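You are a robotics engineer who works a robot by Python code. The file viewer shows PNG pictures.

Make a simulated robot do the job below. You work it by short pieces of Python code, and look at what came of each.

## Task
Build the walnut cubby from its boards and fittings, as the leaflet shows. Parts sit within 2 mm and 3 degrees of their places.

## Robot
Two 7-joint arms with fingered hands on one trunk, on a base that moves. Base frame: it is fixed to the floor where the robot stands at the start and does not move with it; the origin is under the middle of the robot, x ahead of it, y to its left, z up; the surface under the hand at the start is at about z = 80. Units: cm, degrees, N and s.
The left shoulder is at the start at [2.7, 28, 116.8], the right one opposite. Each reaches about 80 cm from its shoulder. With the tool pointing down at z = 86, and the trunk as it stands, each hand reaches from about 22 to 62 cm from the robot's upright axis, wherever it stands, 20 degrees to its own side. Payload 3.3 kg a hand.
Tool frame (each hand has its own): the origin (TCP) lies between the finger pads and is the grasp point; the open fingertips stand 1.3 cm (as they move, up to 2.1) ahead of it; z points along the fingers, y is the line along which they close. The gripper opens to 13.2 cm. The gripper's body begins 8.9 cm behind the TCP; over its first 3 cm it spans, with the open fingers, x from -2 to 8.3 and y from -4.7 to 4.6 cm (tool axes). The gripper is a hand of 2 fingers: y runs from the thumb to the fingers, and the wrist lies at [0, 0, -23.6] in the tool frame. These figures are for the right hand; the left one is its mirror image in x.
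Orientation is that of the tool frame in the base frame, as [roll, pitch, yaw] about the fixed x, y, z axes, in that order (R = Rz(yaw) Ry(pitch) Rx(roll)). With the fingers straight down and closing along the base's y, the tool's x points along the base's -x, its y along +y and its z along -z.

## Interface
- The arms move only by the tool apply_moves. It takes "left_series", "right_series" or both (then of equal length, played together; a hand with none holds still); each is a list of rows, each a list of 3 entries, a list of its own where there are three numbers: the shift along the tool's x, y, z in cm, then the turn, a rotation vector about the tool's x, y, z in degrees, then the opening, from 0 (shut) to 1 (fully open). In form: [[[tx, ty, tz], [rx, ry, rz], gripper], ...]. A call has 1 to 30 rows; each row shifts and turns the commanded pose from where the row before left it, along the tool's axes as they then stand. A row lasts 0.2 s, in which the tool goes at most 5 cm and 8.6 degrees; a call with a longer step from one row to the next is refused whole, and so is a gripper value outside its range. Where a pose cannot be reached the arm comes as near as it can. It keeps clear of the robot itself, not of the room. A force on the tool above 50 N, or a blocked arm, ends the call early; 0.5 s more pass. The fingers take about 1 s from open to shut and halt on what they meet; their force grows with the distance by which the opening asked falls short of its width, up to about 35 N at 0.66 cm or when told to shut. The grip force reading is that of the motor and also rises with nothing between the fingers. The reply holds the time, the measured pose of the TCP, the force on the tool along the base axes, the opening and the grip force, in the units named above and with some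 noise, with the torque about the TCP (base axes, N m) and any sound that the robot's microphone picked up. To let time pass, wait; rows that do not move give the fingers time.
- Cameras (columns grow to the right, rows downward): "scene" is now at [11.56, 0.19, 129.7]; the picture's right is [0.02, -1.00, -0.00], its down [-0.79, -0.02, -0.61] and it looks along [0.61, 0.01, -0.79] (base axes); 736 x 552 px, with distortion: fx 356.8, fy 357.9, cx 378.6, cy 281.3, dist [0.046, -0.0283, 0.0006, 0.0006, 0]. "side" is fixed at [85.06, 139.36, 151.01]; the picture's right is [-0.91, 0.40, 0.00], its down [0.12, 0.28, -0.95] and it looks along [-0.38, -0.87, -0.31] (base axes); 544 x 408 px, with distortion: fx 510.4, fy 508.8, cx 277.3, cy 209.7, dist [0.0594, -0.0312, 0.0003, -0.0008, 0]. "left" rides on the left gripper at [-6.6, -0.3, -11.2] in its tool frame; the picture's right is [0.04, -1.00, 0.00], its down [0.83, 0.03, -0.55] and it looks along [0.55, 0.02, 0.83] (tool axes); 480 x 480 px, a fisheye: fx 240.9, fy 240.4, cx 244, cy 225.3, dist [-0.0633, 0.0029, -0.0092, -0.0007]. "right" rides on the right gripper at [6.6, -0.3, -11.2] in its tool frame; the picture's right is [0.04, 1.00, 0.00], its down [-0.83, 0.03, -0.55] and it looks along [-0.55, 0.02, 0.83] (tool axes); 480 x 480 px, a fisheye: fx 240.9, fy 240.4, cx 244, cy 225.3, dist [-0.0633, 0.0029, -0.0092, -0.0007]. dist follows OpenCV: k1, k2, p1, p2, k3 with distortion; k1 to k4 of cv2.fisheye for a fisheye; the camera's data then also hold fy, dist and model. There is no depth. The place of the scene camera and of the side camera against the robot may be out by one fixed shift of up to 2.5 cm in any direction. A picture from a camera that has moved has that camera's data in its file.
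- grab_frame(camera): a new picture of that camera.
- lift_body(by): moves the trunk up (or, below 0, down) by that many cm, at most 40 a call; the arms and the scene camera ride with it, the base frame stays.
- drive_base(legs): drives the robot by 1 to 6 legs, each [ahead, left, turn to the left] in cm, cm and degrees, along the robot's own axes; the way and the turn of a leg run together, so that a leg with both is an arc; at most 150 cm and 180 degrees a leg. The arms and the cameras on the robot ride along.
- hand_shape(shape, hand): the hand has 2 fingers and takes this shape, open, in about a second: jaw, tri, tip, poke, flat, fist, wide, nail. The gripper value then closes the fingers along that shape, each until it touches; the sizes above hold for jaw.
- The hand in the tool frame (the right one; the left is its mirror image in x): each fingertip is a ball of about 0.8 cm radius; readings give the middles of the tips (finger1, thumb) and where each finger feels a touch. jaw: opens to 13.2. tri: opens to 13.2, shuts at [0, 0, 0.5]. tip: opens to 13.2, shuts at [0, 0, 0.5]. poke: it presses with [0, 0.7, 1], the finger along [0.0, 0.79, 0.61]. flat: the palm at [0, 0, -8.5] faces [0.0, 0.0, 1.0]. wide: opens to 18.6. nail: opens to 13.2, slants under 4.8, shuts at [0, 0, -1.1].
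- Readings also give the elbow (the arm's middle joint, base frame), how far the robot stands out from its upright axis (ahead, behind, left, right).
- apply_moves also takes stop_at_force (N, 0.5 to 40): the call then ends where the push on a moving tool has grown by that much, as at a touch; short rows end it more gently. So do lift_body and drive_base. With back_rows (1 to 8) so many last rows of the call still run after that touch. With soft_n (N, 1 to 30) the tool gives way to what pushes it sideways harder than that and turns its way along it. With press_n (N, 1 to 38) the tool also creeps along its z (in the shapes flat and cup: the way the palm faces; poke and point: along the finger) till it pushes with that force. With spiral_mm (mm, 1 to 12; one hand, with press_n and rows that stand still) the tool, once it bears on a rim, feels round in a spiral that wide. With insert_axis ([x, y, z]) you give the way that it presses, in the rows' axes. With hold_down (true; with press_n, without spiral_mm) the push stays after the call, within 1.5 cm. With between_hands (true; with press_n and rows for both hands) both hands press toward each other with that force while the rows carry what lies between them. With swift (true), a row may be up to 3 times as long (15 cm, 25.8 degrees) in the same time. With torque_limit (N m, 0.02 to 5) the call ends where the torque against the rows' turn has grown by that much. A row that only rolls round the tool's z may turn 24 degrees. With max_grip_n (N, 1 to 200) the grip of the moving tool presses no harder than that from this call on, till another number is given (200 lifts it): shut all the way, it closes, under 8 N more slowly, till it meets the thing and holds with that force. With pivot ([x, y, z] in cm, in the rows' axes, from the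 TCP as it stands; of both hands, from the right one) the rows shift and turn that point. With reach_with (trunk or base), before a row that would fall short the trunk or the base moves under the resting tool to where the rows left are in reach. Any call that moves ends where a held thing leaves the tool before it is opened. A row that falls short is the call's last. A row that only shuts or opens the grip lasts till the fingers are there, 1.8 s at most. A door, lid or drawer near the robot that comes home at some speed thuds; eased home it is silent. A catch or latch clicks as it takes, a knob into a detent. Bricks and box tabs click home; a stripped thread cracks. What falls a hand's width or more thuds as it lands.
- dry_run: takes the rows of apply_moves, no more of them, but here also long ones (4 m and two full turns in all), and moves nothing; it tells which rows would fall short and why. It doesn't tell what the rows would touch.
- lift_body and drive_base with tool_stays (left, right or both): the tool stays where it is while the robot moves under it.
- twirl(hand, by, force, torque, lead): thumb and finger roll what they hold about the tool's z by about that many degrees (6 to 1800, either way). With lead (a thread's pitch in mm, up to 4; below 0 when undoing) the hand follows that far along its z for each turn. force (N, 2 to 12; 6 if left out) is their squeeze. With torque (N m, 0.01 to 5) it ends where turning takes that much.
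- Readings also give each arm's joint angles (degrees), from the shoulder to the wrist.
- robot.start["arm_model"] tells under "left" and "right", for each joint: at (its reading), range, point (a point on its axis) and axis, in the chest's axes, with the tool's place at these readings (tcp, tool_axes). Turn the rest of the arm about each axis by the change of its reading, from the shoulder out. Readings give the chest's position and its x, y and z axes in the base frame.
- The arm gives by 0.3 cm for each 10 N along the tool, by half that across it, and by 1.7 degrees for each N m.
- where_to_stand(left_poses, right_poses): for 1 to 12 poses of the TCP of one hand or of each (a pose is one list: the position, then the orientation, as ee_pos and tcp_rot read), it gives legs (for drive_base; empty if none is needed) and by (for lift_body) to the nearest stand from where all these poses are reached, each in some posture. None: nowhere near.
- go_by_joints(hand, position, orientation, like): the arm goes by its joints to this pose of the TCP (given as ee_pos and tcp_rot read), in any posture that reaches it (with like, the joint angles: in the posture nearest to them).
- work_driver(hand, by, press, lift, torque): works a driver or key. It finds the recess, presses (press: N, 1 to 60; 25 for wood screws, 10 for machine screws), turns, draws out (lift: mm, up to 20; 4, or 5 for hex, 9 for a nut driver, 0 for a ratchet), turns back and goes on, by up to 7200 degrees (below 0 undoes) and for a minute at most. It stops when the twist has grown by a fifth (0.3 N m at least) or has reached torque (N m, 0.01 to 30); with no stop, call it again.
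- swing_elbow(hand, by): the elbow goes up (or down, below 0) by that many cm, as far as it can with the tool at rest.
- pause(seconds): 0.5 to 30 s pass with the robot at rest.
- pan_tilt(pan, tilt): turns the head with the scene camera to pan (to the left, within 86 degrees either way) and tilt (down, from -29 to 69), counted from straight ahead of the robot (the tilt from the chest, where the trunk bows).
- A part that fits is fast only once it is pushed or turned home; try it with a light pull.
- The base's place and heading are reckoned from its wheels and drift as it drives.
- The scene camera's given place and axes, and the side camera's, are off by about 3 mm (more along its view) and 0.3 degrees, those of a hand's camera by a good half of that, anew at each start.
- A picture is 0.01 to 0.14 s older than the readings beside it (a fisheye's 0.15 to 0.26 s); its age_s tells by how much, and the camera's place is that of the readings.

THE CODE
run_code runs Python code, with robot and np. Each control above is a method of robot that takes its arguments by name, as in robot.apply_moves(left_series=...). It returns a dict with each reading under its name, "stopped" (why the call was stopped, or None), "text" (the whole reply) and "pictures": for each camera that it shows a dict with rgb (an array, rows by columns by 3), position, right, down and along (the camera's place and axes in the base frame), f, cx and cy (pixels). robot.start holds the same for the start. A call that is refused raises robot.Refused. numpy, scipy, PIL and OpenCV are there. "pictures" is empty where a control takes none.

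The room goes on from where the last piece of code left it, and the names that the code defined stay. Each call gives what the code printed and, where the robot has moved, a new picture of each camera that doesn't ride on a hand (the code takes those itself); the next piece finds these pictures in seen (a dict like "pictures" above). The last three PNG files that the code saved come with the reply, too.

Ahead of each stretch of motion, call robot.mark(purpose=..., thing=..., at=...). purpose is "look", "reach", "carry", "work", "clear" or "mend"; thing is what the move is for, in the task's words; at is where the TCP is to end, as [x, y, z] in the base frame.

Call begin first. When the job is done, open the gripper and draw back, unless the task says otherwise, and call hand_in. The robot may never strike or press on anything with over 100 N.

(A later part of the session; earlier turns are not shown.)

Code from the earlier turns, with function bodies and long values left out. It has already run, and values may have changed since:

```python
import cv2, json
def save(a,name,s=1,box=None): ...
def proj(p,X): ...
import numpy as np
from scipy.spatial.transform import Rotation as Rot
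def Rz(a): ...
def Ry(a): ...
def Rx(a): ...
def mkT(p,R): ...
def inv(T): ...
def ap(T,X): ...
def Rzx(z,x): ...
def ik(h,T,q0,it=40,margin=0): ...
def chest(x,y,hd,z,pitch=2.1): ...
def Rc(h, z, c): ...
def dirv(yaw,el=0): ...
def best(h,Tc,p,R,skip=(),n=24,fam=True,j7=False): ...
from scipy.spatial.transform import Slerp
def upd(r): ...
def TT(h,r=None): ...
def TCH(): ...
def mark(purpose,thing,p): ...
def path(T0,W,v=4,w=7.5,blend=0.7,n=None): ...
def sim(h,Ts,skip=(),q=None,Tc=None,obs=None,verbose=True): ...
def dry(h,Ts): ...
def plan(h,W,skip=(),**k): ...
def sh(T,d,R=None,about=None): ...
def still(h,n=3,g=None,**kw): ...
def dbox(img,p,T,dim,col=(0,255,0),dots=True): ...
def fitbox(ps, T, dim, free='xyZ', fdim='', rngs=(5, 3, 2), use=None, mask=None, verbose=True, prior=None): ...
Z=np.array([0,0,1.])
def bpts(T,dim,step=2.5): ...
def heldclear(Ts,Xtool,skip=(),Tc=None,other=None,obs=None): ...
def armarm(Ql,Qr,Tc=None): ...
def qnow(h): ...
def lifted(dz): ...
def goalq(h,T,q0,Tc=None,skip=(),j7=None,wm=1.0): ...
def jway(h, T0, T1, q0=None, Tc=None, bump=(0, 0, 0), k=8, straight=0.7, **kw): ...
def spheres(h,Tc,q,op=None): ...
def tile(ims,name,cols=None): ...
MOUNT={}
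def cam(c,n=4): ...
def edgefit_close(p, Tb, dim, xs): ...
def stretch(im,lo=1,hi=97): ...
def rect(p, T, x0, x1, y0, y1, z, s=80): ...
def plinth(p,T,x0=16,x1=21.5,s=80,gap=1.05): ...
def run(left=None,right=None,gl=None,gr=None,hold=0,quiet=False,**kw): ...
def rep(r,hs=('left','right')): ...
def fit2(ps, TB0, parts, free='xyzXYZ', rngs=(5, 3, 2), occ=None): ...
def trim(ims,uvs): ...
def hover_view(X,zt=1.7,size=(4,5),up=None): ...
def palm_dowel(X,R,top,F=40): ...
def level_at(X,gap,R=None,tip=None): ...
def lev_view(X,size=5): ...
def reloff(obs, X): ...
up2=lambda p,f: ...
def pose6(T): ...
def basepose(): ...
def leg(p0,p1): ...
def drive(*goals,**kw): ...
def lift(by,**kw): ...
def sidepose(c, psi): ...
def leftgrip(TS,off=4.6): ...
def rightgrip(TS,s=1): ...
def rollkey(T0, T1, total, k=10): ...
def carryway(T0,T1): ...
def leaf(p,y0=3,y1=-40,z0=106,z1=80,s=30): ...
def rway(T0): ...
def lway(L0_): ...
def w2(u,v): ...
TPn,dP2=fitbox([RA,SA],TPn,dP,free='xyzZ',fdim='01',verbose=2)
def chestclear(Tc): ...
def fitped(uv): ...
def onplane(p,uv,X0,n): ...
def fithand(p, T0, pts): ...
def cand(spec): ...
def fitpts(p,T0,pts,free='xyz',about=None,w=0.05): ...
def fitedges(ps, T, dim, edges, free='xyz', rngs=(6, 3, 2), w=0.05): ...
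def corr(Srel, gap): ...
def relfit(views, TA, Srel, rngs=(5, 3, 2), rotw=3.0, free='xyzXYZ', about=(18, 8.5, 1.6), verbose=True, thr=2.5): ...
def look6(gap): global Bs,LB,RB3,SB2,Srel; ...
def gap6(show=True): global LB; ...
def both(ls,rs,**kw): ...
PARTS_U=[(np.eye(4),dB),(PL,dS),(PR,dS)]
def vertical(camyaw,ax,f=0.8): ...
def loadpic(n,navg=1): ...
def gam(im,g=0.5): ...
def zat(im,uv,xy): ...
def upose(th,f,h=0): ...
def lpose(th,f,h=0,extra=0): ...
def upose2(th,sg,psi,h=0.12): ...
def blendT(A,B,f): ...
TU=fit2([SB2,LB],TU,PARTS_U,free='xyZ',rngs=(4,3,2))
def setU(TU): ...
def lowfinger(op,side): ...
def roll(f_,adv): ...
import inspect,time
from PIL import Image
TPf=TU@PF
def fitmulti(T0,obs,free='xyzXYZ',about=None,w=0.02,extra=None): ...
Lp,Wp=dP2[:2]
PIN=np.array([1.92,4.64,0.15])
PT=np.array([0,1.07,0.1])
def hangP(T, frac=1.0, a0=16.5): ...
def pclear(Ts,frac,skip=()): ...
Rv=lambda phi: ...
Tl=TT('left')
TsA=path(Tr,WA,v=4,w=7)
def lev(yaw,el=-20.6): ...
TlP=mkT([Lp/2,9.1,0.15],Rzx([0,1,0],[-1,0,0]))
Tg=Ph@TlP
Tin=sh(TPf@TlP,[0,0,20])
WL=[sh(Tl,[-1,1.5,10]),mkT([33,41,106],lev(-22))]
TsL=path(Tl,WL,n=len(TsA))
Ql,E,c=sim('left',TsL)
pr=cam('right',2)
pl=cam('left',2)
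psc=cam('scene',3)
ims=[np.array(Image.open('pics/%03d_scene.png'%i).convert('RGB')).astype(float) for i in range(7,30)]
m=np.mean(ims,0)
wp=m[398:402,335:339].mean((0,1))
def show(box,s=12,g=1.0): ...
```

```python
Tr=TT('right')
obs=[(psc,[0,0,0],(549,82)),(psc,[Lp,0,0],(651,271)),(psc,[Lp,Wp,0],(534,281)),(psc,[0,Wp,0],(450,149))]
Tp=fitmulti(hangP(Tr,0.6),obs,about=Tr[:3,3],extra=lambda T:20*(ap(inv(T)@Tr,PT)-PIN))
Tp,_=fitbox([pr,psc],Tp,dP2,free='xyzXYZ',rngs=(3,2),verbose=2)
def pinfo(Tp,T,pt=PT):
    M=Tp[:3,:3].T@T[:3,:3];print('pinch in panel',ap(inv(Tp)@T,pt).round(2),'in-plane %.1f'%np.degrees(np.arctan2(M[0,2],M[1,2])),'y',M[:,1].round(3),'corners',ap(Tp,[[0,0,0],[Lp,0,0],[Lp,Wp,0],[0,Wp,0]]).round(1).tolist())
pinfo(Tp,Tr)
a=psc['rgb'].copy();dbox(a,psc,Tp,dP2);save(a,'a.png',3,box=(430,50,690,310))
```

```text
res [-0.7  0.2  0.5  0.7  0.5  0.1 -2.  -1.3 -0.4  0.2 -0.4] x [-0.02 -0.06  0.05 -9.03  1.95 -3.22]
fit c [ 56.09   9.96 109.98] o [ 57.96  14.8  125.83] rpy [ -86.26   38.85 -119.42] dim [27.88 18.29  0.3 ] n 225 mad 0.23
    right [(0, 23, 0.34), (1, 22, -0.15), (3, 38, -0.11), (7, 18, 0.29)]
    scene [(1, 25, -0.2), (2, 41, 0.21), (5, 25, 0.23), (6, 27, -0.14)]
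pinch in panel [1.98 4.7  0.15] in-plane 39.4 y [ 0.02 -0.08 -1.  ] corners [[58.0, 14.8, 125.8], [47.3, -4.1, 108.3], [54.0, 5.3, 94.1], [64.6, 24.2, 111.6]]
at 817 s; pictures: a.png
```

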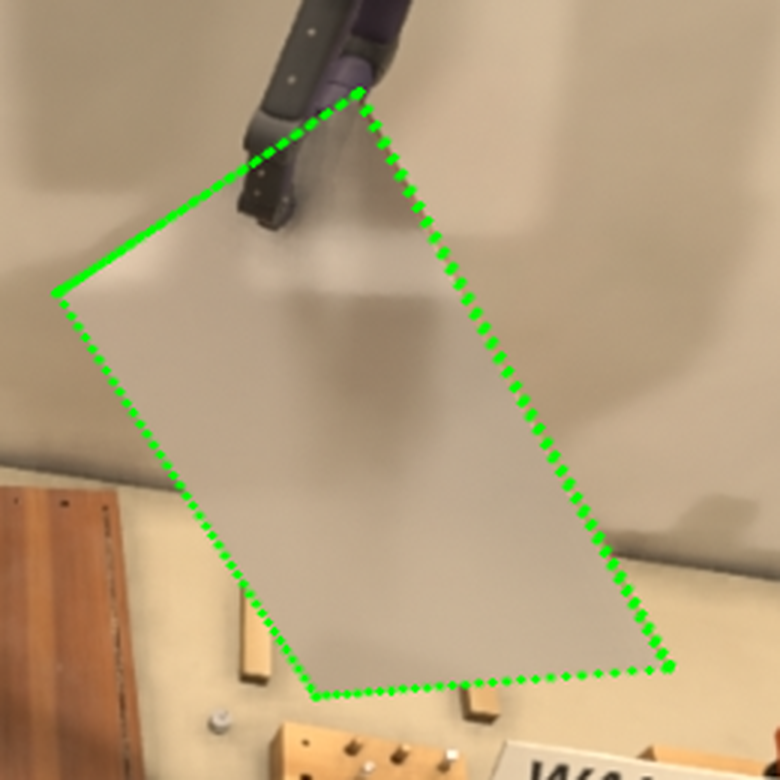

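```python
PinR=inv(Tr)@Tp      # panel in right tool
Xp=ap(PinR,bpts(np.eye(4),dP2,1.5))
dz=6;Tc1=lifted(dz);Tr1=sh(Tr,[0,0,dz]);Tl1=sh(TT('left'),[0,0,dz])
for (x,y,z,phi) in [(53,22,127,135),(55,22,127,140),(54,24,126,135)]:
    print('---',x,y,z,phi)
    WB=[mkT([59,19,127],Rv(-170)),mkT([x,y,z],Rv(phi))]
    TsB=path(Tr1,WB,v=4,w=7);Q,E,c=sim('right',TsB,Tc=Tc1);heldclear(TsB,Xp,Tc=Tc1)
    Tg=WB[-1]@PinR@TlP;Tpre=Tg@mkT([0,0,-13],np.eye(3))
    print(Tg[:3,3].round(1),Tpre[:3,3].round(1),goalq('left',Tg,qnow('left'),Tc1).round(),best('left',Tc1,Tg[:3,3],Tg[:3,:3]))
    TsL=path(Tl1,[Tpre],n=len(TsB));Ql,E,c=sim('left',TsL,Tc=Tc1);armarm(Ql,Q,Tc1);heldclear(TsB,Xp,Tc=Tc1,other={'left':Ql})
    Ql2,E,c=sim('left',path(Tpre,[Tg]),q=Ql[-1],Tc=Tc1);armarm(Ql2,Q[-1:].repeat(len(Ql2),0),Tc1)
```

```text
--- 53 22 127 135
sim right n 17 err 0.0@4 clear 15.7 self@16 margin 1 j5@16 qend [ 126.   13. -119.   72.  -83.   39.  123.]
held {'leaf': (3.5, 2)}
[ 49.1  27.3 115.9] [ 44.   33.8 126. ] [ 83.  -7. -79.  65. -58.  -5.  -7.] (np.float64(17.277102017724555), array([ 91.39,  -5.72, -95.02,  68.95, -46.1 ,   3.9 ,   4.22]), (np.float64(12.8), 'self', array([ 22.,  55., 141.])))
sim left n 17 err 0.0@1 clear 1.9 self@0 margin 5 j5@16 qend [ 87.   6. -61.  85. -79.  -6.   3.]
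arm-arm 10.9@16
held {'leaf': (3.5, 2)}
sim left n 5 err 0.0@3 clear 12.6 self@4 margin 7 j5@0 qend [ 79.  -7. -72.  63. -63. -10. -12.]
arm-arm 8.0@4
--- 55 22 127 140
sim right n 16 err 0.0@4 clear 15.6 self@15 margin 1 j5@15 qend [ 125.   10. -124.   64.  -83.   42.  112.]
held {'leaf': (3.5, 2)}
[ 50.7  26.9 115.9] [ 45.   32.9 126. ] [ 82. -10. -77.  61. -58. -10.  -6.] (np.float64(14.333187478318951), array([ 90.77,  -8.67, -94.02,  64.98, -47.07,   0.84,   6.82]), (np.float64(12.3), 'self', array([ 22.,  54., 141.])))
sim left n 16 err 0.0@1 clear 1.9 self@0 margin 5 j5@15 qend [ 87.   4. -60.  85. -79. -11.   8.]
arm-arm 10.9@15
held {'leaf': (3.5, 2)}
sim left n 5 err 0.0@3 clear 12.1 self@4 margin 6 j5@0 qend [ 79. -10. -72.  60. -61. -13. -10.]
arm-arm 8.0@4
--- 54 24 126 135
sim right n 17 err 0.0@4 clear 15.2 self@16 margin 1 j5@16 qend [ 123.    7. -121.   63.  -83.   40.  119.]
held {'leaf': (3.5, 2)}
[ 50.1  29.3 114.9] [ 45.   35.8 125. ] [ 82.  -5. -79.  61. -57.  -3. -12.] (np.float64(18.393531525443894), array([ 90.33,  -4.61, -96.1 ,  65.66, -45.07,   6.41,   0.65]), (np.float64(13.3), 'self', array([ 22.,  56., 140.])))
sim left n 17 err 0.0@1 clear 2.0 self@0 margin 6 j5@16 qend [ 86.   8. -61.  82. -78.  -5.  -2.]
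arm-arm 10.9@16
held {'leaf': (3.5, 2)}
sim left n 5 err 0.0@3 clear 13.1 self@4 margin 7 j5@0 qend [ 79.  -6. -72.  59. -62.  -8. -17.]
arm-arm 8.0@4
at 817 s; pictures: none, as the robot has not moved
```

```python
mark("carry","back panel",[54,24,126])
r=lift(6)
WB=[mkT([59,19,127],Rv(-170)),mkT([54,24,126],Rv(135))]
TsB=path(TT('right'),WB,v=4,w=7)
Tg=WB[-1]@PinR@TlP;Tpre=sh(Tg,[0,0,-1.5])@mkT([0,0,-14],Ry(0))
TsL=path(TT('left'),[Tpre],n=len(TsB))
t1,t2=dry('right',TsB),dry('left',TsL);print(t1,t2)
if 'short' not in t1+t2:
    r=run(left=TsL,right=TsB,gl=0.3)
    pr=cam('right',2);pl=cam('left',2);psc=cam('scene',3);psd=cam('side',3)
    tile([pl,pr],'a.png')
```

```text
chest [8.81, 20.86, 140.68] None
every row is in reach
right fingertips at the last pose, as now bent (base frame): [[59.5, 13.1, 125.9], [58.5, 12.4, 126.1]] every row is in reach
left fingertips at the last pose, as now bent (base frame): [[48.9, 24.3, 124.0], [54.4, 27.3, 123.8]]
t 823.2 stopped: None chest z 140.7 {'right_touch': [[0.04, 1.21, 0.26], [0.04, 0.93, 0.03]]}
  left p [ 44.59  36.08 124.31] z [0.389, -0.498, -0.775] y [-0.753, -0.657, 0.045] F [ 0.3 -0.   0.5] M [-0.01  0.01 -0.03] open 3.95 gf 0.1 tips [[0.01, 2.83, 0.52], [-0.01, -2.83, 0.47]] q [89, 12, -68, 88, -72, -1, 2]
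  right p [ 54.04  24.09 126.13] z [-0.001, -0.006, -1.0] y [0.702, 0.712, -0.005] F [-0.1  0.2 -1.7] M [-0.04 -0.05 -0.01] open 1.07 gf 35.0 tips [[-0.01, 1.6, 0.14], [0.01, 0.45, 0.0]] q [128, 7, -129, 70, -73, 46, 127]
at 823 s; pictures: scene, side, a.png
```

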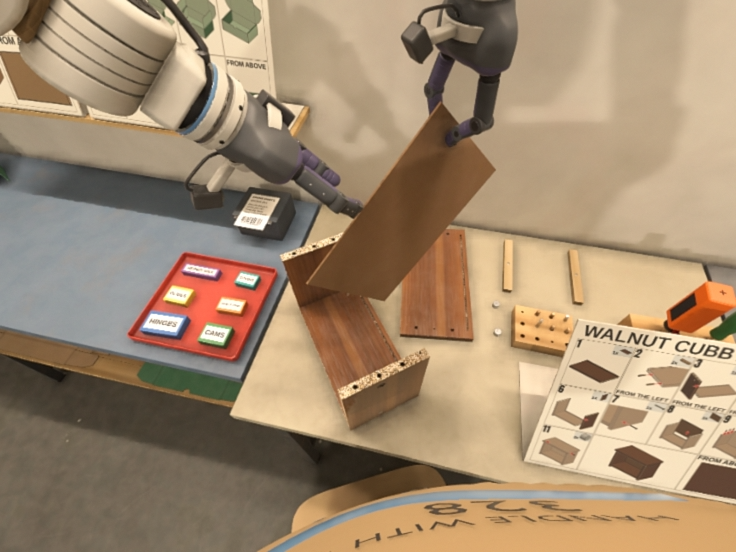

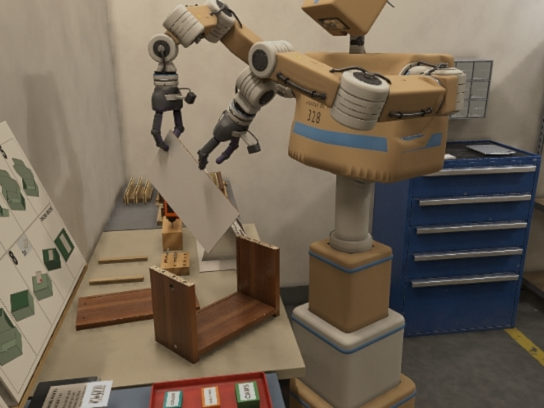

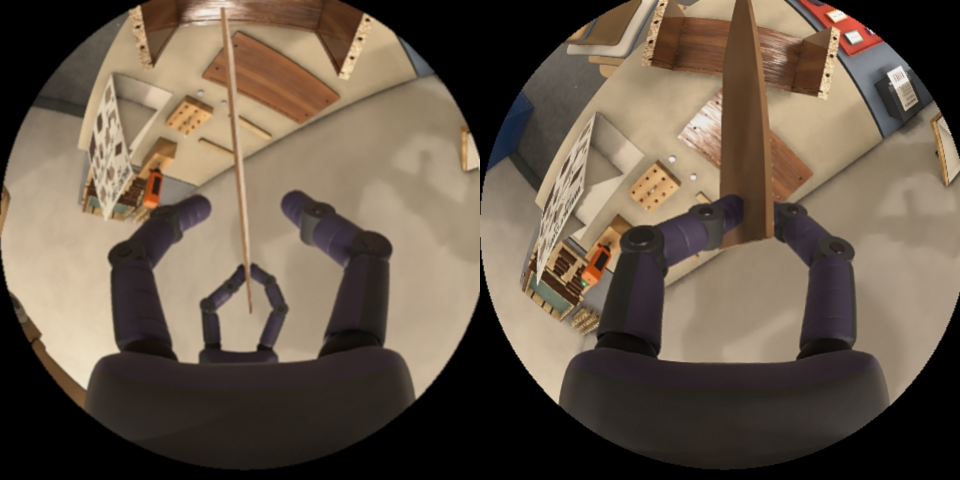

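```python
Tr=TT('right');Tl=TT('left')
obs=[(psc,[0,0,0.3],(442,103)),(psc,[Lp,0,0.3],(308,285)),(psc,[Lp,Wp,0.3],(385,300)),(psc,[0,Wp,0.3],(495,169))]
Tp=fitmulti(Tr@PinR,obs,about=Tr[:3,3],extra=lambda T:20*(ap(inv(T)@Tr,PT)-[1.98,4.7,0.15]))
Tp,_=fitbox([pr,psc,pl],Tp,dP2,free='xyzXYZ',rngs=(3,2),verbose=2)
pinfo(Tp,Tr)
print('panel in left tool\n',(inv(Tl)@Tp).round(3))
a=psc['rgb'].copy();dbox(a,psc,Tp,dP2);save(a,'a.png',3,box=(280,70,540,330));a=pl['rgb'].copy();dbox(a,pl,Tp,dP2);save(a,'b.png',2)
```

```text
res [ 0.7 -2.4  0.5 -0.6 -0.2  0.4  0.2 -1.2 -1.7 -0.5 -0.4] x [-0.02 -0.   -0.06 -2.09 -0.46  2.2 ]
fit c [ 49.95  28.67 114.6 ] o [ 53.85  26.26 130.63] rpy [-85.04  41.24 136.45] dim [27.88 18.29  0.3 ] n 348 mad 0.33
    right [(0, 25, 0.54), (3, 37, 0.02), (4, 21, 0.31), (7, 19, 0.44)]
    scene [(0, 41, -0.36), (3, 40, -0.06), (5, 25, -0.64), (7, 24, -0.2)]
    left [(0, 18, 0.15), (1, 40, -0.71), (2, 18, 1.94), (4, 27, 0.64), (6, 7, -1.27)]
pinch in panel [ 1.79  4.56 -0.03] in-plane 41.1 y [-0.01 -0.07 -1.  ] corners [[53.8, 26.3, 130.6], [38.7, 40.7, 112.2], [46.3, 31.3, 98.5], [61.5, 16.8, 116.9]]
panel in left tool
 [[-1.    0.04  0.04 14.46]
 [ 0.04 -0.01  1.   -0.23]
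 [ 0.04  1.    0.01  3.6 ]
 [ 0.    0.    0.    1.  ]]
at 823 s; pictures: a.png, b.png
```

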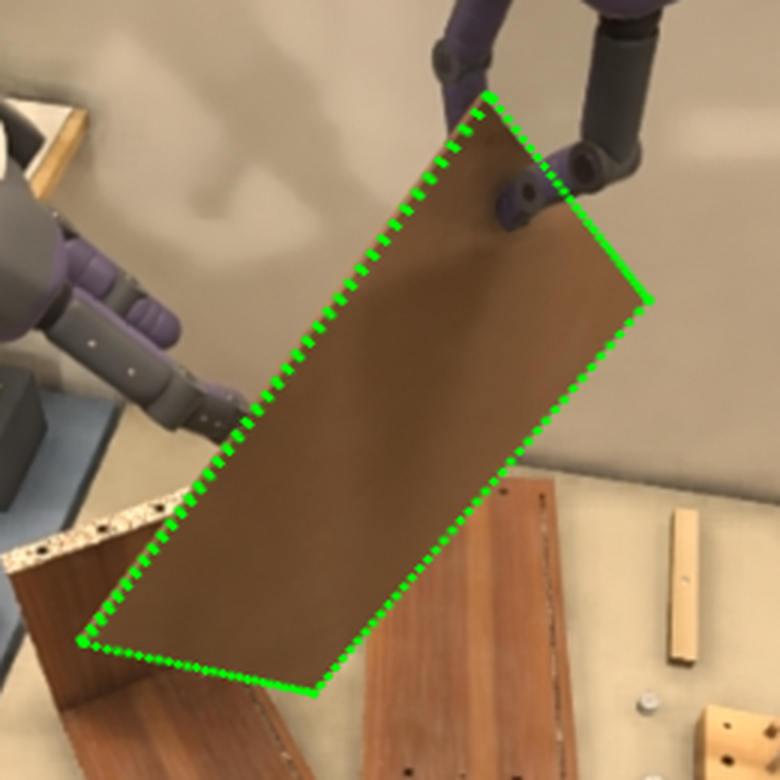

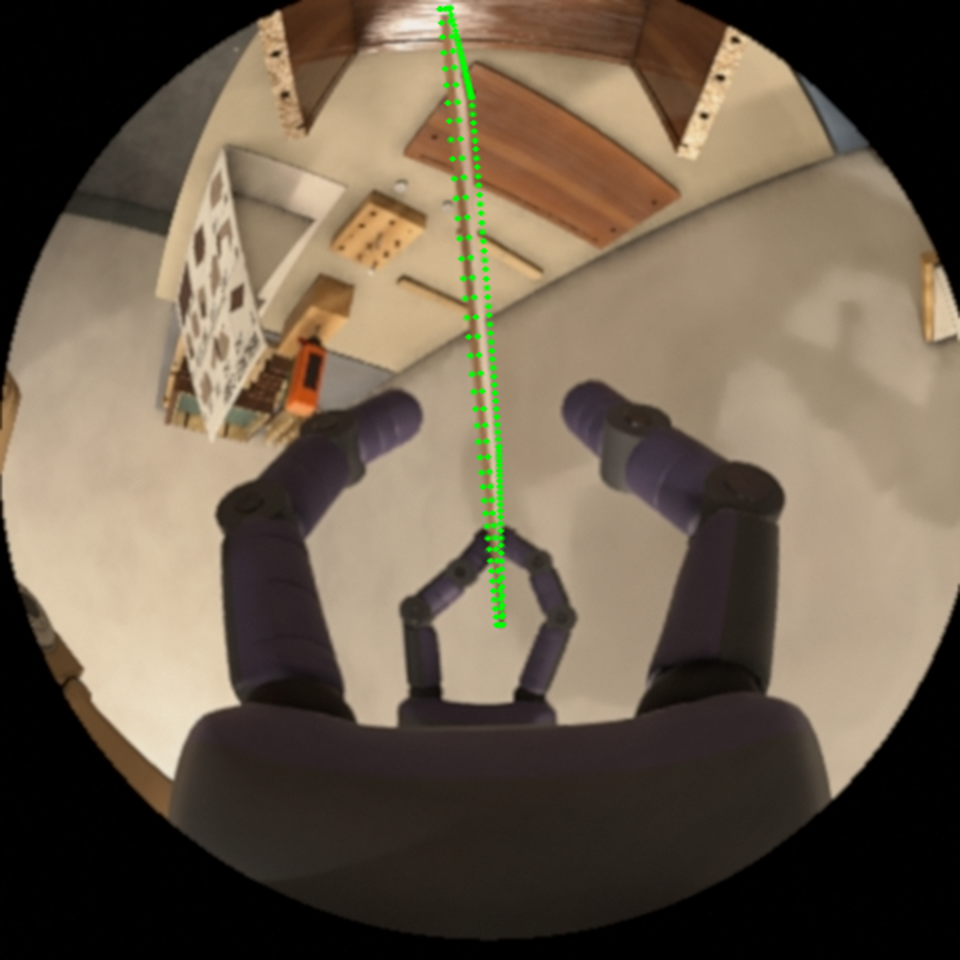

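```python
TlP=mkT([Lp/2,8.75,0.15],Rzx([0,1,0],[-1,0,0]))
Tg=Tp@TlP
mark("reach","back panel",Tg[:3,3])
W=[Tg@mkT([0,0,-9],np.eye(3)),Tg]
Ts=plan('left',W,v=3)
r=run(left=Ts)
pl=cam('left',2);psc=cam('scene',3);pr=cam('right',2)
Tl=TT('left');Tp2,_=fitbox([pr,psc],Tp,dP2,free='xyzXYZ',rngs=(3,2));print((inv(Tl)@Tp2).round(3))
tile([pl,pr],'a.png');save(psc,'b.png',3,box=(280,70,540,330))
```

```text
sim left n 6 err 0.0@4 clear 13.3 self@5 margin 14 j5@0 qend [ 79.  -3. -78.  67. -56.  -7.  -9.]
  dry: every row is in reach
t 825.0 stopped: None chest z 140.7 {'right_touch': [[0.03, 1.18, 0.16], [0.02, 0.88, 0.05]]}
  left p [ 49.77  28.83 114.79] z [0.42, -0.513, -0.749] y [-0.726, -0.685, 0.063] F [-0.2  0.1  0.1] M [-0.02  0.03 -0.02] open 3.95 gf 0.2 tips [[0.01, 2.83, 0.52], [-0.01, -2.83, 0.47]] q [79, -3, -77, 68, -56, -8, -9]
fit c [ 50.01  28.59 114.58] o [ 53.9   26.21 130.62] rpy [-85.06  41.32 136.68] dim [27.88 18.29  0.3 ] n 236 mad 0.22
[[-1.    0.    0.   14.05]
 [ 0.    0.    1.   -0.21]
 [ 0.    1.   -0.   -8.77]
 [ 0.    0.    0.    1.  ]]
at 825 s; pictures: scene, side, a.png, b.png
```

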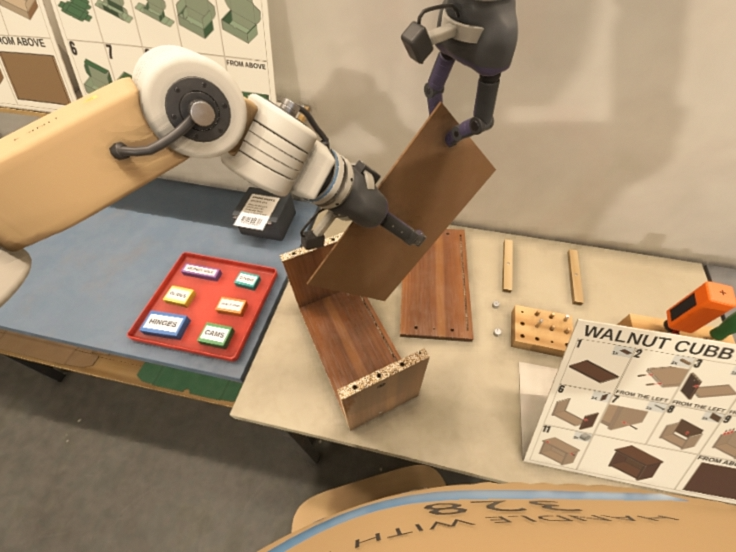

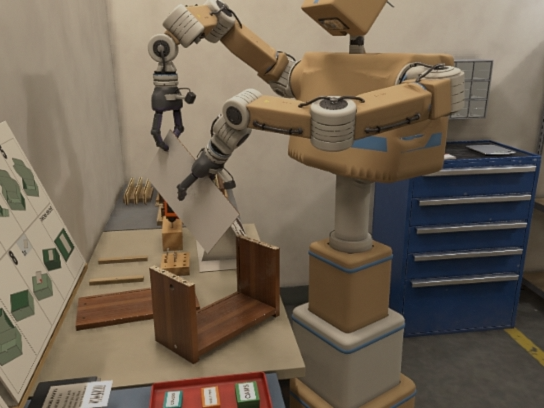

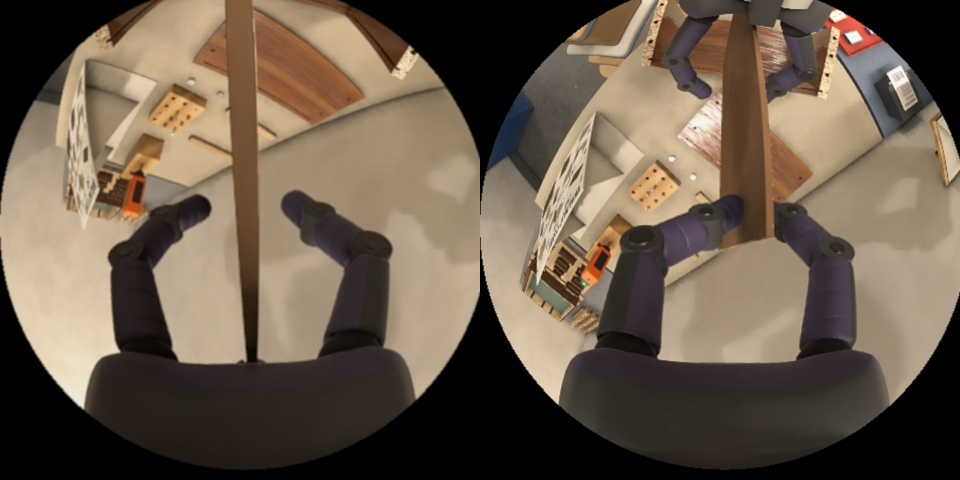

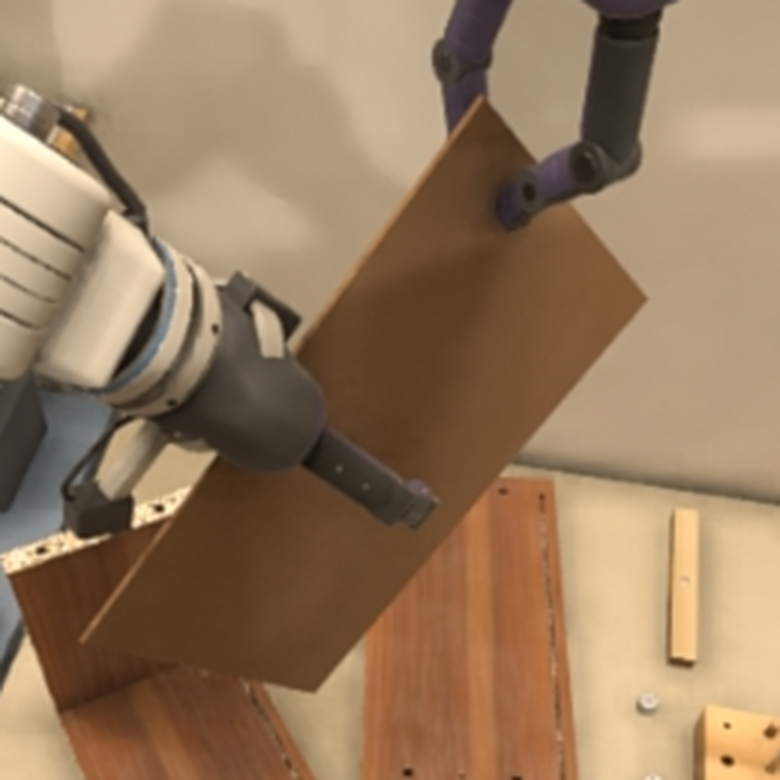

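```python
r=still('left',1,g=0,max_grip_n=200);r=upd(robot.pause(seconds=0.5));rep(r)
ok=r['left_grip_force']>25 and r.get('left_touch') and all(t is not None for t in r['left_touch'])
print(ok)
Tl=TT('left');Tr=TT('right')
PinL=inv(Tl)@Tp2
PF2=mkT([-0.55,1.05,19.3],np.array([[1,0,0],[0,0,-1],[0,1,0]],float).T);TPf=TU@PF2
Tin=sh(TPf@TlP,[0,0,20.5]);print(Tin.round(2))
Xp=ap(PinL,bpts(np.eye(4),dP2,1.5))
for hd in (2,6):
  for cz in (140.7,136):
    Tc2=chest(3.6,22,hd,cz);print(hd,cz,best('left',Tc2,Tin[:3,3],Tin[:3,:3]),best('left',Tc2,(TPf@TlP)[:3,3],Tin[:3,:3]))
```

```text
t 827.2 stopped: None chest z 140.65 {'left_mean force': [0.11, -0.14, 0.0], 'left_touch': [[-0.04, 0.54, 0.43], [-0.02, 0.22, 0.32]], 'right_mean force': [-0.09, 0.19, -1.12], 'right_touch': [[0.05, 1.27, 0.22], [-0.02, 0.95, -0.05]]}
  left p [ 49.78  28.85 114.78] z [0.42, -0.513, -0.749] y [-0.726, -0.685, 0.063] F [-0.4  0.7 -0.2] M [0.   0.03 0.  ] open 0.16 gf 34.9 tips [[-0.04, 0.88, 0.29], [-0.02, -0.36, 0.28]] q [79, -2, -77, 68, -56, -8, -9]
t 827.7 stopped: None chest z 140.65 {'left_mean force': [-0.06, 0.43, -0.02], 'left_touch': [[-0.03, 0.48, 0.42], [0.06, 0.19, 0.31]], 'right_mean force': [0.54, 0.07, -0.42], 'right_touch': [[0.03, 1.27, 0.18], [-0.06, 0.95, -0.03]]}
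  left p [ 49.78  28.84 114.78] z [0.42, -0.513, -0.749] y [-0.726, -0.685, 0.063] F [-0.8  0.7  0.4] M [-0.03  0.01  0.02] open 0.16 gf 34.8 tips [[-0.04, 0.88, 0.29], [-0.02, -0.36, 0.28]] q [79, -3, -77, 68, -56, -8, -9]
  right p [ 54.02  24.08 126.16] z [-0.001, -0.004, -1.0] y [0.702, 0.712, -0.003] F [-0.2 -0.5 -1.2] M [-0.03 -0.04  0.02] open 1.09 gf 35.1 tips [[-0.01, 1.6, 0.14], [0.01, 0.45, 0.0]] q [128, 7, -129, 70, -73, 46, 127]
True
[[ -0.8   -0.6    0.    47.84]
 [ -0.6    0.8    0.    32.11]
 [  0.     0.    -1.   112.25]
 [  0.     0.     0.     1.  ]]
2 140.7 (np.float64(17.822518394355978), array([ 111.16,   -5.18, -123.91,   70.36,  -61.93,   29.66,  -67.87]), (np.float64(12.4), 'self', array([ 33.,  46., 149.]))) (np.float64(10.394500483281481), array([ 37.78, -12.61, -18.58,  49.69, -23.21, -87.21, 170.42]), (np.float64(5.5), 'Ul', array([ 24.,  44., 119.])))
2 136 (np.float64(17.812946623795057), array([ 116.61,   -4.91, -121.58,   70.  ,  -66.19,   34.39,  -69.78]), (np.float64(12.1), 'self', array([ 32.,  46., 147.]))) (np.float64(13.76054210162471), array([  79.25,   -9.24, -108.15,   39.98,  -70.12,    3.93,  -93.15]), (np.float64(5.5), 'Ul', array([ 33.,  44., 129.])))
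6 140.7 (np.float64(11.207409243101878), array([ 107.05,  -11.79, -119.76,   57.63,  -69.29,   29.85,  -78.05]), (np.float64(11.7), 'self', array([ 31.,  45., 147.]))) (np.float64(6.968582265976394), array([ 44.42, -16.03, -21.99,  37.04, -24.37, -81.03, 171.79]), (np.float64(5.5), 'Ul', array([ 25.,  43., 122.])))
6 136 (np.float64(10.856440904695619), array([ 113.54,  -12.14, -119.81,   57.85,  -71.54,   35.96,  -78.78]), (np.float64(11.0), 'self', array([ 31.,  45., 145.]))) (np.float64(5.975208597612951), array([ 41.26, -17.02, -16.9 ,  51.42, -26.31, -94.15, 170.94]), (np.float64(5.5), 'Ul', array([ 24.,  43., 116.])))
at 828 s; pictures: scene, side
```

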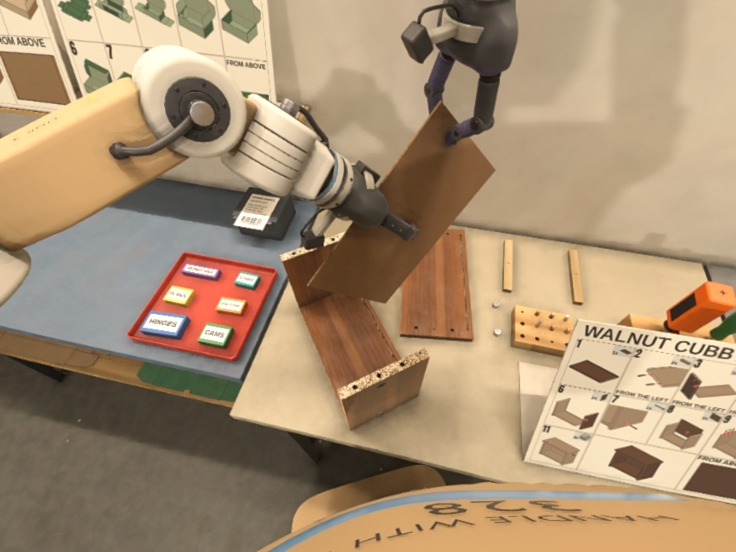

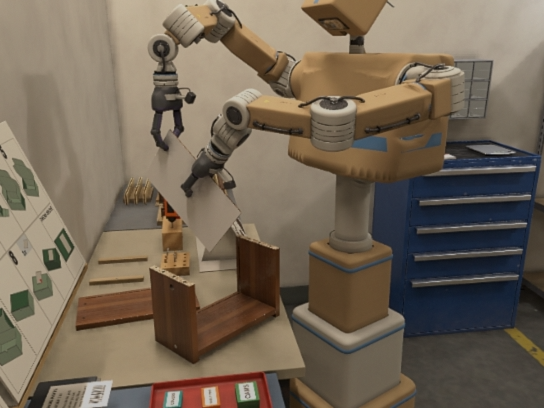

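```python
Tc2=chest(3.6,22,0,136)
Gn=ap(TU,[-0.3,1.2,18.8]);Gf=ap(TU,[27.1,1.2,18.8]);ny=TU[:3,1]
ql=goalq('left',Tin,np.array([111,-5,-124,70,-62,30,-68.]),Tc2);print(ql.round())
Qd,E,c=sim('left',path(Tin,[TPf@TlP]),q=ql,Tc=Tc2)
def campose(h,T):
    M=T@MOUNT[h];p=dict(pr if h=='right' else pl);p['position']=M[:3,3];p['right']=M[:3,0];p['down']=M[:3,1];p['along']=M[:3,2];return p
def uvok(p,X):
    u=proj(p,X);r=np.hypot(u[0]-240,u[1]-232);return u,(r<215) and ((X-p['position'])@p['along']>0) and (u[1]<180 or (abs(u[0]-245)>160 and u[1]<330))
rs=np.random.RandomState(0);res=[]
Xall=np.concatenate([bpts(sh(TPf,[0,0,z]),dP2) for z in (0,10,20)])
for k in range(2500):
    pos=np.array([rs.uniform(40,65),rs.uniform(8,32),rs.uniform(98,118)]);yaw=rs.uniform(30,140);el=-rs.uniform(25,85)
    R=Rc('right',dirv(yaw,el),Z)@Rz(rs.uniform(-40,40));T=mkT(pos,R)
    if np.linalg.norm(Xall-pos,axis=1).min()<5.5: continue
    p=campose('right',T);s=[]
    if ap(inv(TU),p['position'])[1]>-3: continue
    for X in (Gn,Gf):
        u,ok=uvok(p,X);s.append(np.linalg.norm(proj(p,X+0.1*ny)-u) if ok else 0)
    if min(s)>0: res.append((min(s)+0.3*max(s),s,pos,yaw,el,T))
res.sort(key=lambda r:-r[0]);print(len(res))
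out=[]
for sc,s,pos,yaw,el,T in res[:150]:
    b=best('right',Tc2,pos,T[:3,:3],n=10,j7=True)
    if b[0]>9:
        A,ra=spheres('left',Tc2,Qd);B,rb=spheres('right',Tc2,b[1][None]);d=(np.linalg.norm(A[:,:,None]-B[:,None],axis=-1)-ra[:,None]-rb).min()
        if d>3: out.append(T);print(len(out)-1,np.round(s,2),pos.round(1),round(yaw),round(el),b[1].round(),round(b[0]),round(d,1))
    if len(out)>7: break
```

```text
[ 118.   -2. -123.   75.  -64.   34.  -66.]
sim left n 7 err 0.0@5 clear 5.5 Ul@6 margin 13 j3@6 qend [  90.   -8. -134.   58.  -50.   20.  -69.]
558
0 [1.1  0.96] [ 50.9  23.9 100.5] 78 -50 [ 65.  12. -67.  68. -59.  -9. 145.] 25 3.7
1 [1.08 0.9 ] [ 49.5  23.2 100.1] 104 -45 [  85.    4. -120.   49.  -26.   46.  139.] 27 5.3
2 [1.48 0.77] [ 44.3  19.6 100.2] 65 -51 [ 58.  28. -71. 103. -54. -26. 128.] 20 8.8
3 [1.13 0.84] [ 50.5  21.9 100.5] 48 -38 [ 38.  21. -54.  98. -35. -41. 145.] 25 5.0
4 [0.97 0.87] [ 54.5  26.5 104.8] 97 -44 [  87.   -4. -120.   35.  -24.   51.  140.] 19 3.7
5 [1.02 0.82] [ 49.8  21.  100.9] 59 -43 [ 48.  23. -57.  93. -50. -29. 154.] 18 6.8
6 [1.06 0.78] [46.3 20.8 99.9] 112 -46 [  81.    7. -104.   49.  -51.   42.   93.] 29 4.8
7 [0.98 0.81] [ 53.5  24.2 103.6] 75 -37 [ 68.  20. -80.  73. -37.   5. 142.] 30 4.6
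at 828 s; pictures: none, as the robot has not moved
```

```python
Tobs=out[6]
Tc0=TCH();Tr=TT('right');Tl=TT('left')
Tr1=sh(Tr,[0,-1,8.5]);Q,E,c=sim('right',path(Tr,[Tr1]))
bp=basepose();print(bp)
for cz in (140.7,136):
    Tc2=chest(bp[0],bp[1],0,cz)
    q=qnow('left')
    for f in np.linspace(0,1,8): q=ik('left',inv(chest(bp[0],bp[1],bp[2]*(1-f),140.7+(cz-140.7)*f))@Tl,q,20)[0][0]
    print('left after turn',q.round())
    Tr2=Tc2@inv(Tc0)@Tr1;print(Tr2[:3,3])
    WL=[sh(mkT([49,30,115],Slerp([0,1],Rot.from_matrix([Tl[:3,:3],Tin[:3,:3]]))(0.75).as_matrix()),[0,0,0]),Tin]
    TsL=path(Tl,WL,w=6.5);Ql,E,c=sim('left',TsL,q=q,Tc=Tc2);print(Ql[::4].round());Qd,E,c=sim('left',path(Tin,[TPf@TlP]),q=Ql[-1],Tc=Tc2)
    WR=[mkT([49,9,118],Slerp([0,1],Rot.from_matrix([Tr2[:3,:3],Tobs[:3,:3]]))(0.5).as_matrix()),Tobs]
    TsR=path(Tr2,WR,n=len(TsL));Qr,E,c=sim('right',TsR,q=Q[-1],Tc=Tc2);armarm(Ql,Qr,Tc2);heldclear(TsL,Xp,Tc=Tc2,other={'right':Qr})
    print('tips-panel',min(np.linalg.norm(ap(a,Xp)-b[:3,3],axis=1).min() for a,b in zip(TsL,TsR)))
```

```text
sim right n 4 err 0.0@3 clear 14.4 self@3 margin 1 j3@3 qend [ 135.   -4. -146.   52.  -81.   69.  107.]
(np.float64(3.563866005899684), np.float64(22.049967059075872), np.float64(25.60465611452368))
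left after turn [ 73.  32. -70. 109. -63. -25.  17.]
[ 50.09   1.58 133.3 ]
sim left n 18 err 0.0@14 clear 14.2 self@17 margin 1 j5@17 qend [ 101.    1. -102.   66.  -83.   13.  -78.]
[[  74.   32.  -70.  108.  -64.  -23.   14.]
 [  82.   27.  -73.   96.  -70.   -9.   -9.]
 [  90.   19.  -80.   82.  -77.    2.  -33.]
 [  97.    8.  -90.   68.  -82.   10.  -58.]
 [ 100.    1. -101.   66.  -83.   13.  -76.]]
sim left n 7 err 0.0@6 clear 5.5 Ul@6 margin 2 j5@0 qend [  75.  -11. -119.   35.  -61.   10.  -90.]
sim right n 18 err 0.0@2 clear 7.0 leaf@16 margin 1 j5@1 qend [  78.    3. -117.   42.  -36.   49.   99.]
arm-arm 11.0@17
held {'Ul': (2.7, 17), 'Ur': (2.7, 17), 'right': (4.5, 11)}
tips-panel 3.41327180849656
left after turn [ 79.  31. -66. 110. -71. -21.  24.]
[ 50.09   1.58 128.6 ]
sim left n 18 err 0.0@13 clear 13.4 self@17 margin 1 j5@17 qend [ 109.    0. -105.   67.  -83.   21.  -77.]
[[  80.   31.  -66.  109.  -71.  -19.   21.]
 [  87.   27.  -70.   97.  -76.   -5.   -5.]
 [  95.   18.  -77.   81.  -82.    6.  -31.]
 [ 105.    8.  -93.   68.  -83.   18.  -56.]
 [ 109.    1. -104.   67.  -83.   21.  -75.]]
sim left n 7 err 0.0@5 clear 5.5 Ul@6 margin 2 j5@0 qend [  84.   -5. -118.   51.  -63.   10.  -82.]
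sim right n 18 err 0.0@0 clear 7.0 leaf@15 margin 1 j5@1 qend [  83.    8. -111.   53.  -41.   45.  101.]
arm-arm 11.0@17
held {'Ul': (2.7, 17), 'Ur': (2.7, 17), 'right': (4.1, 11)}
tips-panel 2.376070063298508
at 828 s; pictures: none, as the robot has not moved
```

```python
mark("clear","back panel",Tr1[:3,3])
Ts=[Tr]*2+path(Tr,[sh(Tr,[0,0,6]),Tr1],v=3)
print(dry('right',Ts))
r=run(right=Ts,gr=0.36)
pl=cam('left',2);psc=cam('scene',2);rep(r,'left')
Tp3,_=fitbox([psc],TT('left')@PinL,dP2,free='xyzXYZ',rngs=(4,3,2));print((inv(TT('left'))@Tp3).round(3))
save(pl,'a.png',1.5)
```

```text
every row is in reach
right fingertips at the last pose, as now bent (base frame): [[59.3, 12.1, 134.4], [58.3, 11.4, 134.6]]
t 831.2 stopped: None chest z 140.65 {'left_touch': [[0.04, 0.53, 0.34], [0.01, 0.24, 0.29]]}
  right p [ 53.84  22.99 134.53] z [-0.005, -0.003, -1.0] y [0.702, 0.712, -0.005] F [ 0.5 -0.3  0.6] M [0.03 0.03 0.  ] open 4.77 gf 0.0 tips [[0.04, 3.19, 0.5], [-0.05, -3.16, 0.33]] q [138, -1, -144, 60, -73, 67, 117]
t 831.2 stopped: None chest z 140.65 {'left_touch': [[0.04, 0.53, 0.34], [0.01, 0.24, 0.29]]}
  left p [ 49.77  28.85 114.77] z [0.42, -0.513, -0.749] y [-0.726, -0.685, 0.063] F [ 0.1 -0.2 -0.8] M [-0.05 -0.02  0.02] open 0.16 gf 35.0 tips [[-0.04, 0.88, 0.29], [-0.02, -0.36, 0.28]] q [79, -3, -77, 68, -56, -8, -9]
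fit c [ 49.67  28.63 114.72] o [ 53.69  26.33 130.73] rpy [-84.54  41.13 137.56] dim [27.88 18.29  0.3 ] n 118 mad 0.07
[[-1.   -0.    0.01 13.97]
 [ 0.01 -0.    1.   -0.12]
 [-0.    1.    0.   -9.02]
 [ 0.    0.    0.    1.  ]]
at 831 s; pictures: scene, side, a.png
```

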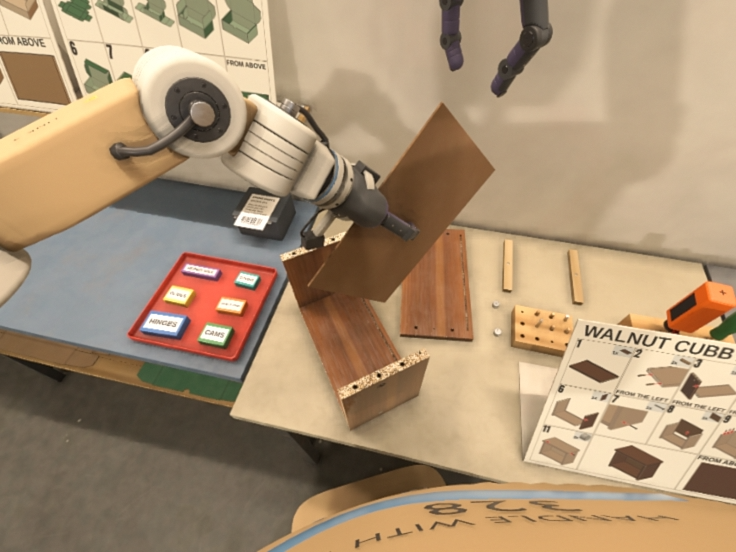

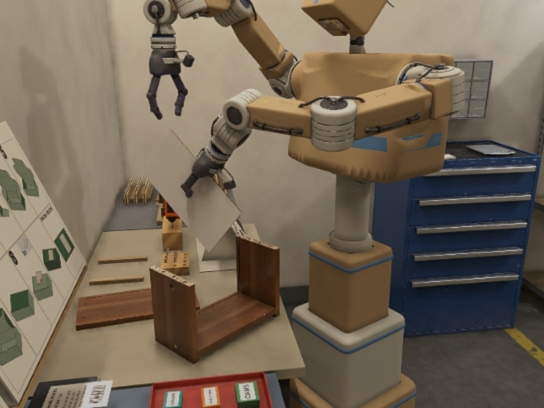

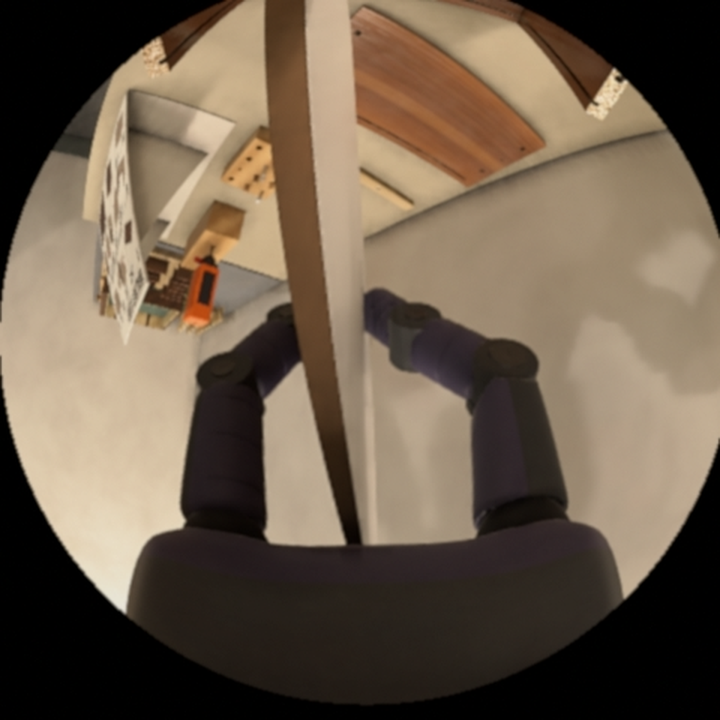

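```python
mark("carry","back panel",(TPf@TlP)[:3,3])
r=drive((bp[0],bp[1],0),tool_stays='left');rep(r)
Tl=TT('left');Tr2=TT('right')
PinL=inv(Tl)@Tl@mkT([13.97,0.12,-8.95],Rzx([0,1,0],[-1,0,0])) if False else inv(mkT([Lp/2,8.9,-0.22],Rzx([0,1,0],[-1,0,0])))
print(PinL.round(2));Xp=ap(PinL,bpts(np.eye(4),dP2,1.5))
Tin=sh(TPf@inv(PinL),[0,0,19.6]);print(Tin[:3,3])
WL=[mkT([49,30,115],Slerp([0,1],Rot.from_matrix([Tl[:3,:3],Tin[:3,:3]]))(0.8).as_matrix()),Tin]
TsL=path(Tl,WL,w=6.5);Ql,E,c=sim('left',TsL)
WR=[mkT([48,6,119],Slerp([0,1],Rot.from_matrix([Tr2[:3,:3],Tobs[:3,:3]]))(0.4).as_matrix()),sh(Tobs,[0.5,-1,0])]
TsR=path(Tr2,WR,n=len(TsL));Qr,E,c=sim('right',TsR);armarm(Ql,Qr);heldclear(TsL,Xp,other={'right':Qr})
print('tips-panel',min(np.linalg.norm(ap(a,Xp)-b[:3,3],axis=1).min() for a,b in zip(TsL,TsR)))
print(dry('left',TsL));print(dry('right',TsR))
```

```text
base [ 3.42 22.3  -0.2 ] None None
t 835.2 stopped: None chest z 140.59 {'left_touch': [[-0.09, 0.45, 0.41], [-0.02, 0.19, 0.34]]}
  left p [ 49.73  28.84 114.84] z [0.421, -0.518, -0.745] y [-0.726, -0.684, 0.065] F [ 0.1  0.7 -0.2] M [0.01 0.01 0.03] open 0.17 gf 34.9 tips [[-0.04, 0.88, 0.29], [-0.02, -0.36, 0.28]] q [71, 33, -69, 109, -63, -25, 16]
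  right p [ 49.34   1.29 134.58] z [-0.005, -0.002, -1.0] y [0.941, 0.337, -0.005] F [ 0.  -0.2 -0.1] M [ 0.04  0.01 -0.03] open 4.77 gf 0.2 tips [[0.04, 3.19, 0.5], [-0.05, -3.16, 0.33]] q [138, -1, -144, 60, -73, 67, 117]
[[-1.    0.    0.   13.94]
 [ 0.   -0.    1.    0.22]
 [ 0.    1.    0.   -8.9 ]
 [ 0.    0.    0.    1.  ]]
[ 48.06  31.81 111.2 ]
sim left n 18 err 0.0@15 clear 14.5 self@17 margin 1 j5@13 qend [  97.   -1. -102.   61.  -83.   12.  -81.]
sim right n 18 err 0.0@17 clear 6.3 leaf@12 margin 4 j3@0 qend [  77.    1. -125.   38.  -26.   56.  107.]
arm-arm 11.0@17
held {'Ul': (1.8, 17), 'Ur': (1.8, 17), 'right': (5.7, 12)}
tips-panel 4.672967742346657
every row is in reach
left fingertips at the last pose, as now bent (base frame): [[53.8, 21.8, 110.9], [54.3, 20.8, 111.0]]
every row is in reach
right fingertips at the last pose, as now bent (base frame): [[52.9, 11.2, 100.6], [47.6, 8.1, 98.6]]
at 835 s; pictures: scene, side
```

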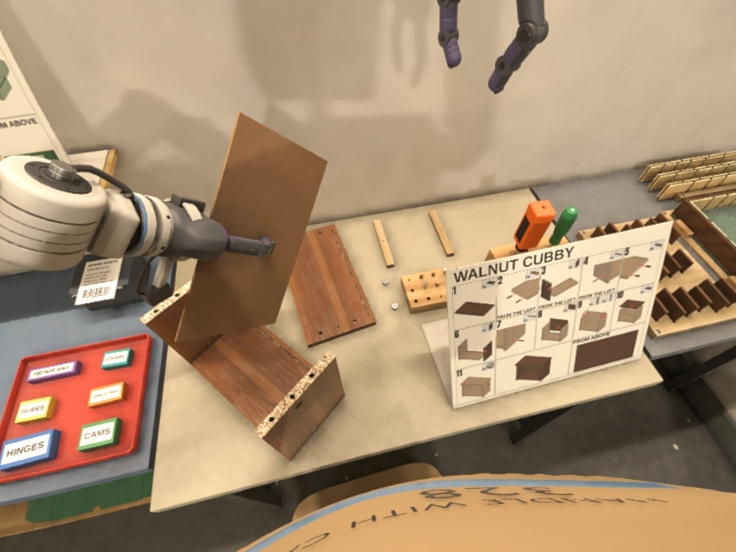

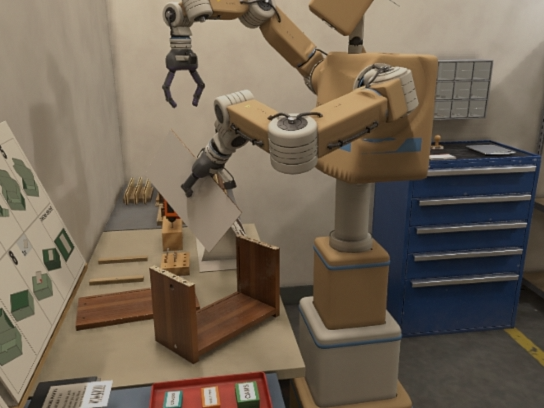

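```python
r=run(left=TsL,right=TsR,gr=0.1,hold=1)
pr=cam('right',3);pl=cam('left',3);psc=cam('scene',3)
tile([pl,pr],'a.png');save(psc,'b.png',4,box=(100,230,400,480))
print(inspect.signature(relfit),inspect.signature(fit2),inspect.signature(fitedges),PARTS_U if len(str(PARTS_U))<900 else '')
```

```text
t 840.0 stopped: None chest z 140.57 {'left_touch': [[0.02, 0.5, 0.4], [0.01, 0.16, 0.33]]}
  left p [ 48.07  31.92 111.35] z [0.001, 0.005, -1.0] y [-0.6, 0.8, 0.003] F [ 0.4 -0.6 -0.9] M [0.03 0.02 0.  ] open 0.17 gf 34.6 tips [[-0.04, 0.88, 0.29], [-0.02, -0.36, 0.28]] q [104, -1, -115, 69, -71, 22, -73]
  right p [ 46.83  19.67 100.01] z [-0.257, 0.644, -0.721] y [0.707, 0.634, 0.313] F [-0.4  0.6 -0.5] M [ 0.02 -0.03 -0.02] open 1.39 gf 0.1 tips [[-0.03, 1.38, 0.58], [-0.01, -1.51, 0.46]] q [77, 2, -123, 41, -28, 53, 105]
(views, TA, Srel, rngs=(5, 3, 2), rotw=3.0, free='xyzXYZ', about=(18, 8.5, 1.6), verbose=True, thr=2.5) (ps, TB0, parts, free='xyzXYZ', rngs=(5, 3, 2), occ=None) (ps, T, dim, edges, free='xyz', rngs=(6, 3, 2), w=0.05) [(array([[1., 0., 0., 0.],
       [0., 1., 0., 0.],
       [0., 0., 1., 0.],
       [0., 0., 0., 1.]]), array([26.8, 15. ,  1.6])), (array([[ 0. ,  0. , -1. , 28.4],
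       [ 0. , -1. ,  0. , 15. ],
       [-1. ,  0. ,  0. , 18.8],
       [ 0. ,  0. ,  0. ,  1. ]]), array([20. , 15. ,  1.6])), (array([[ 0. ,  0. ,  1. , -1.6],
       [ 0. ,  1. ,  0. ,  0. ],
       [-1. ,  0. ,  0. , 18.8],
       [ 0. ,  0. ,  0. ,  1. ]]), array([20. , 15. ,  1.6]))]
at 840 s; pictures: scene, side, a.png, b.png
```

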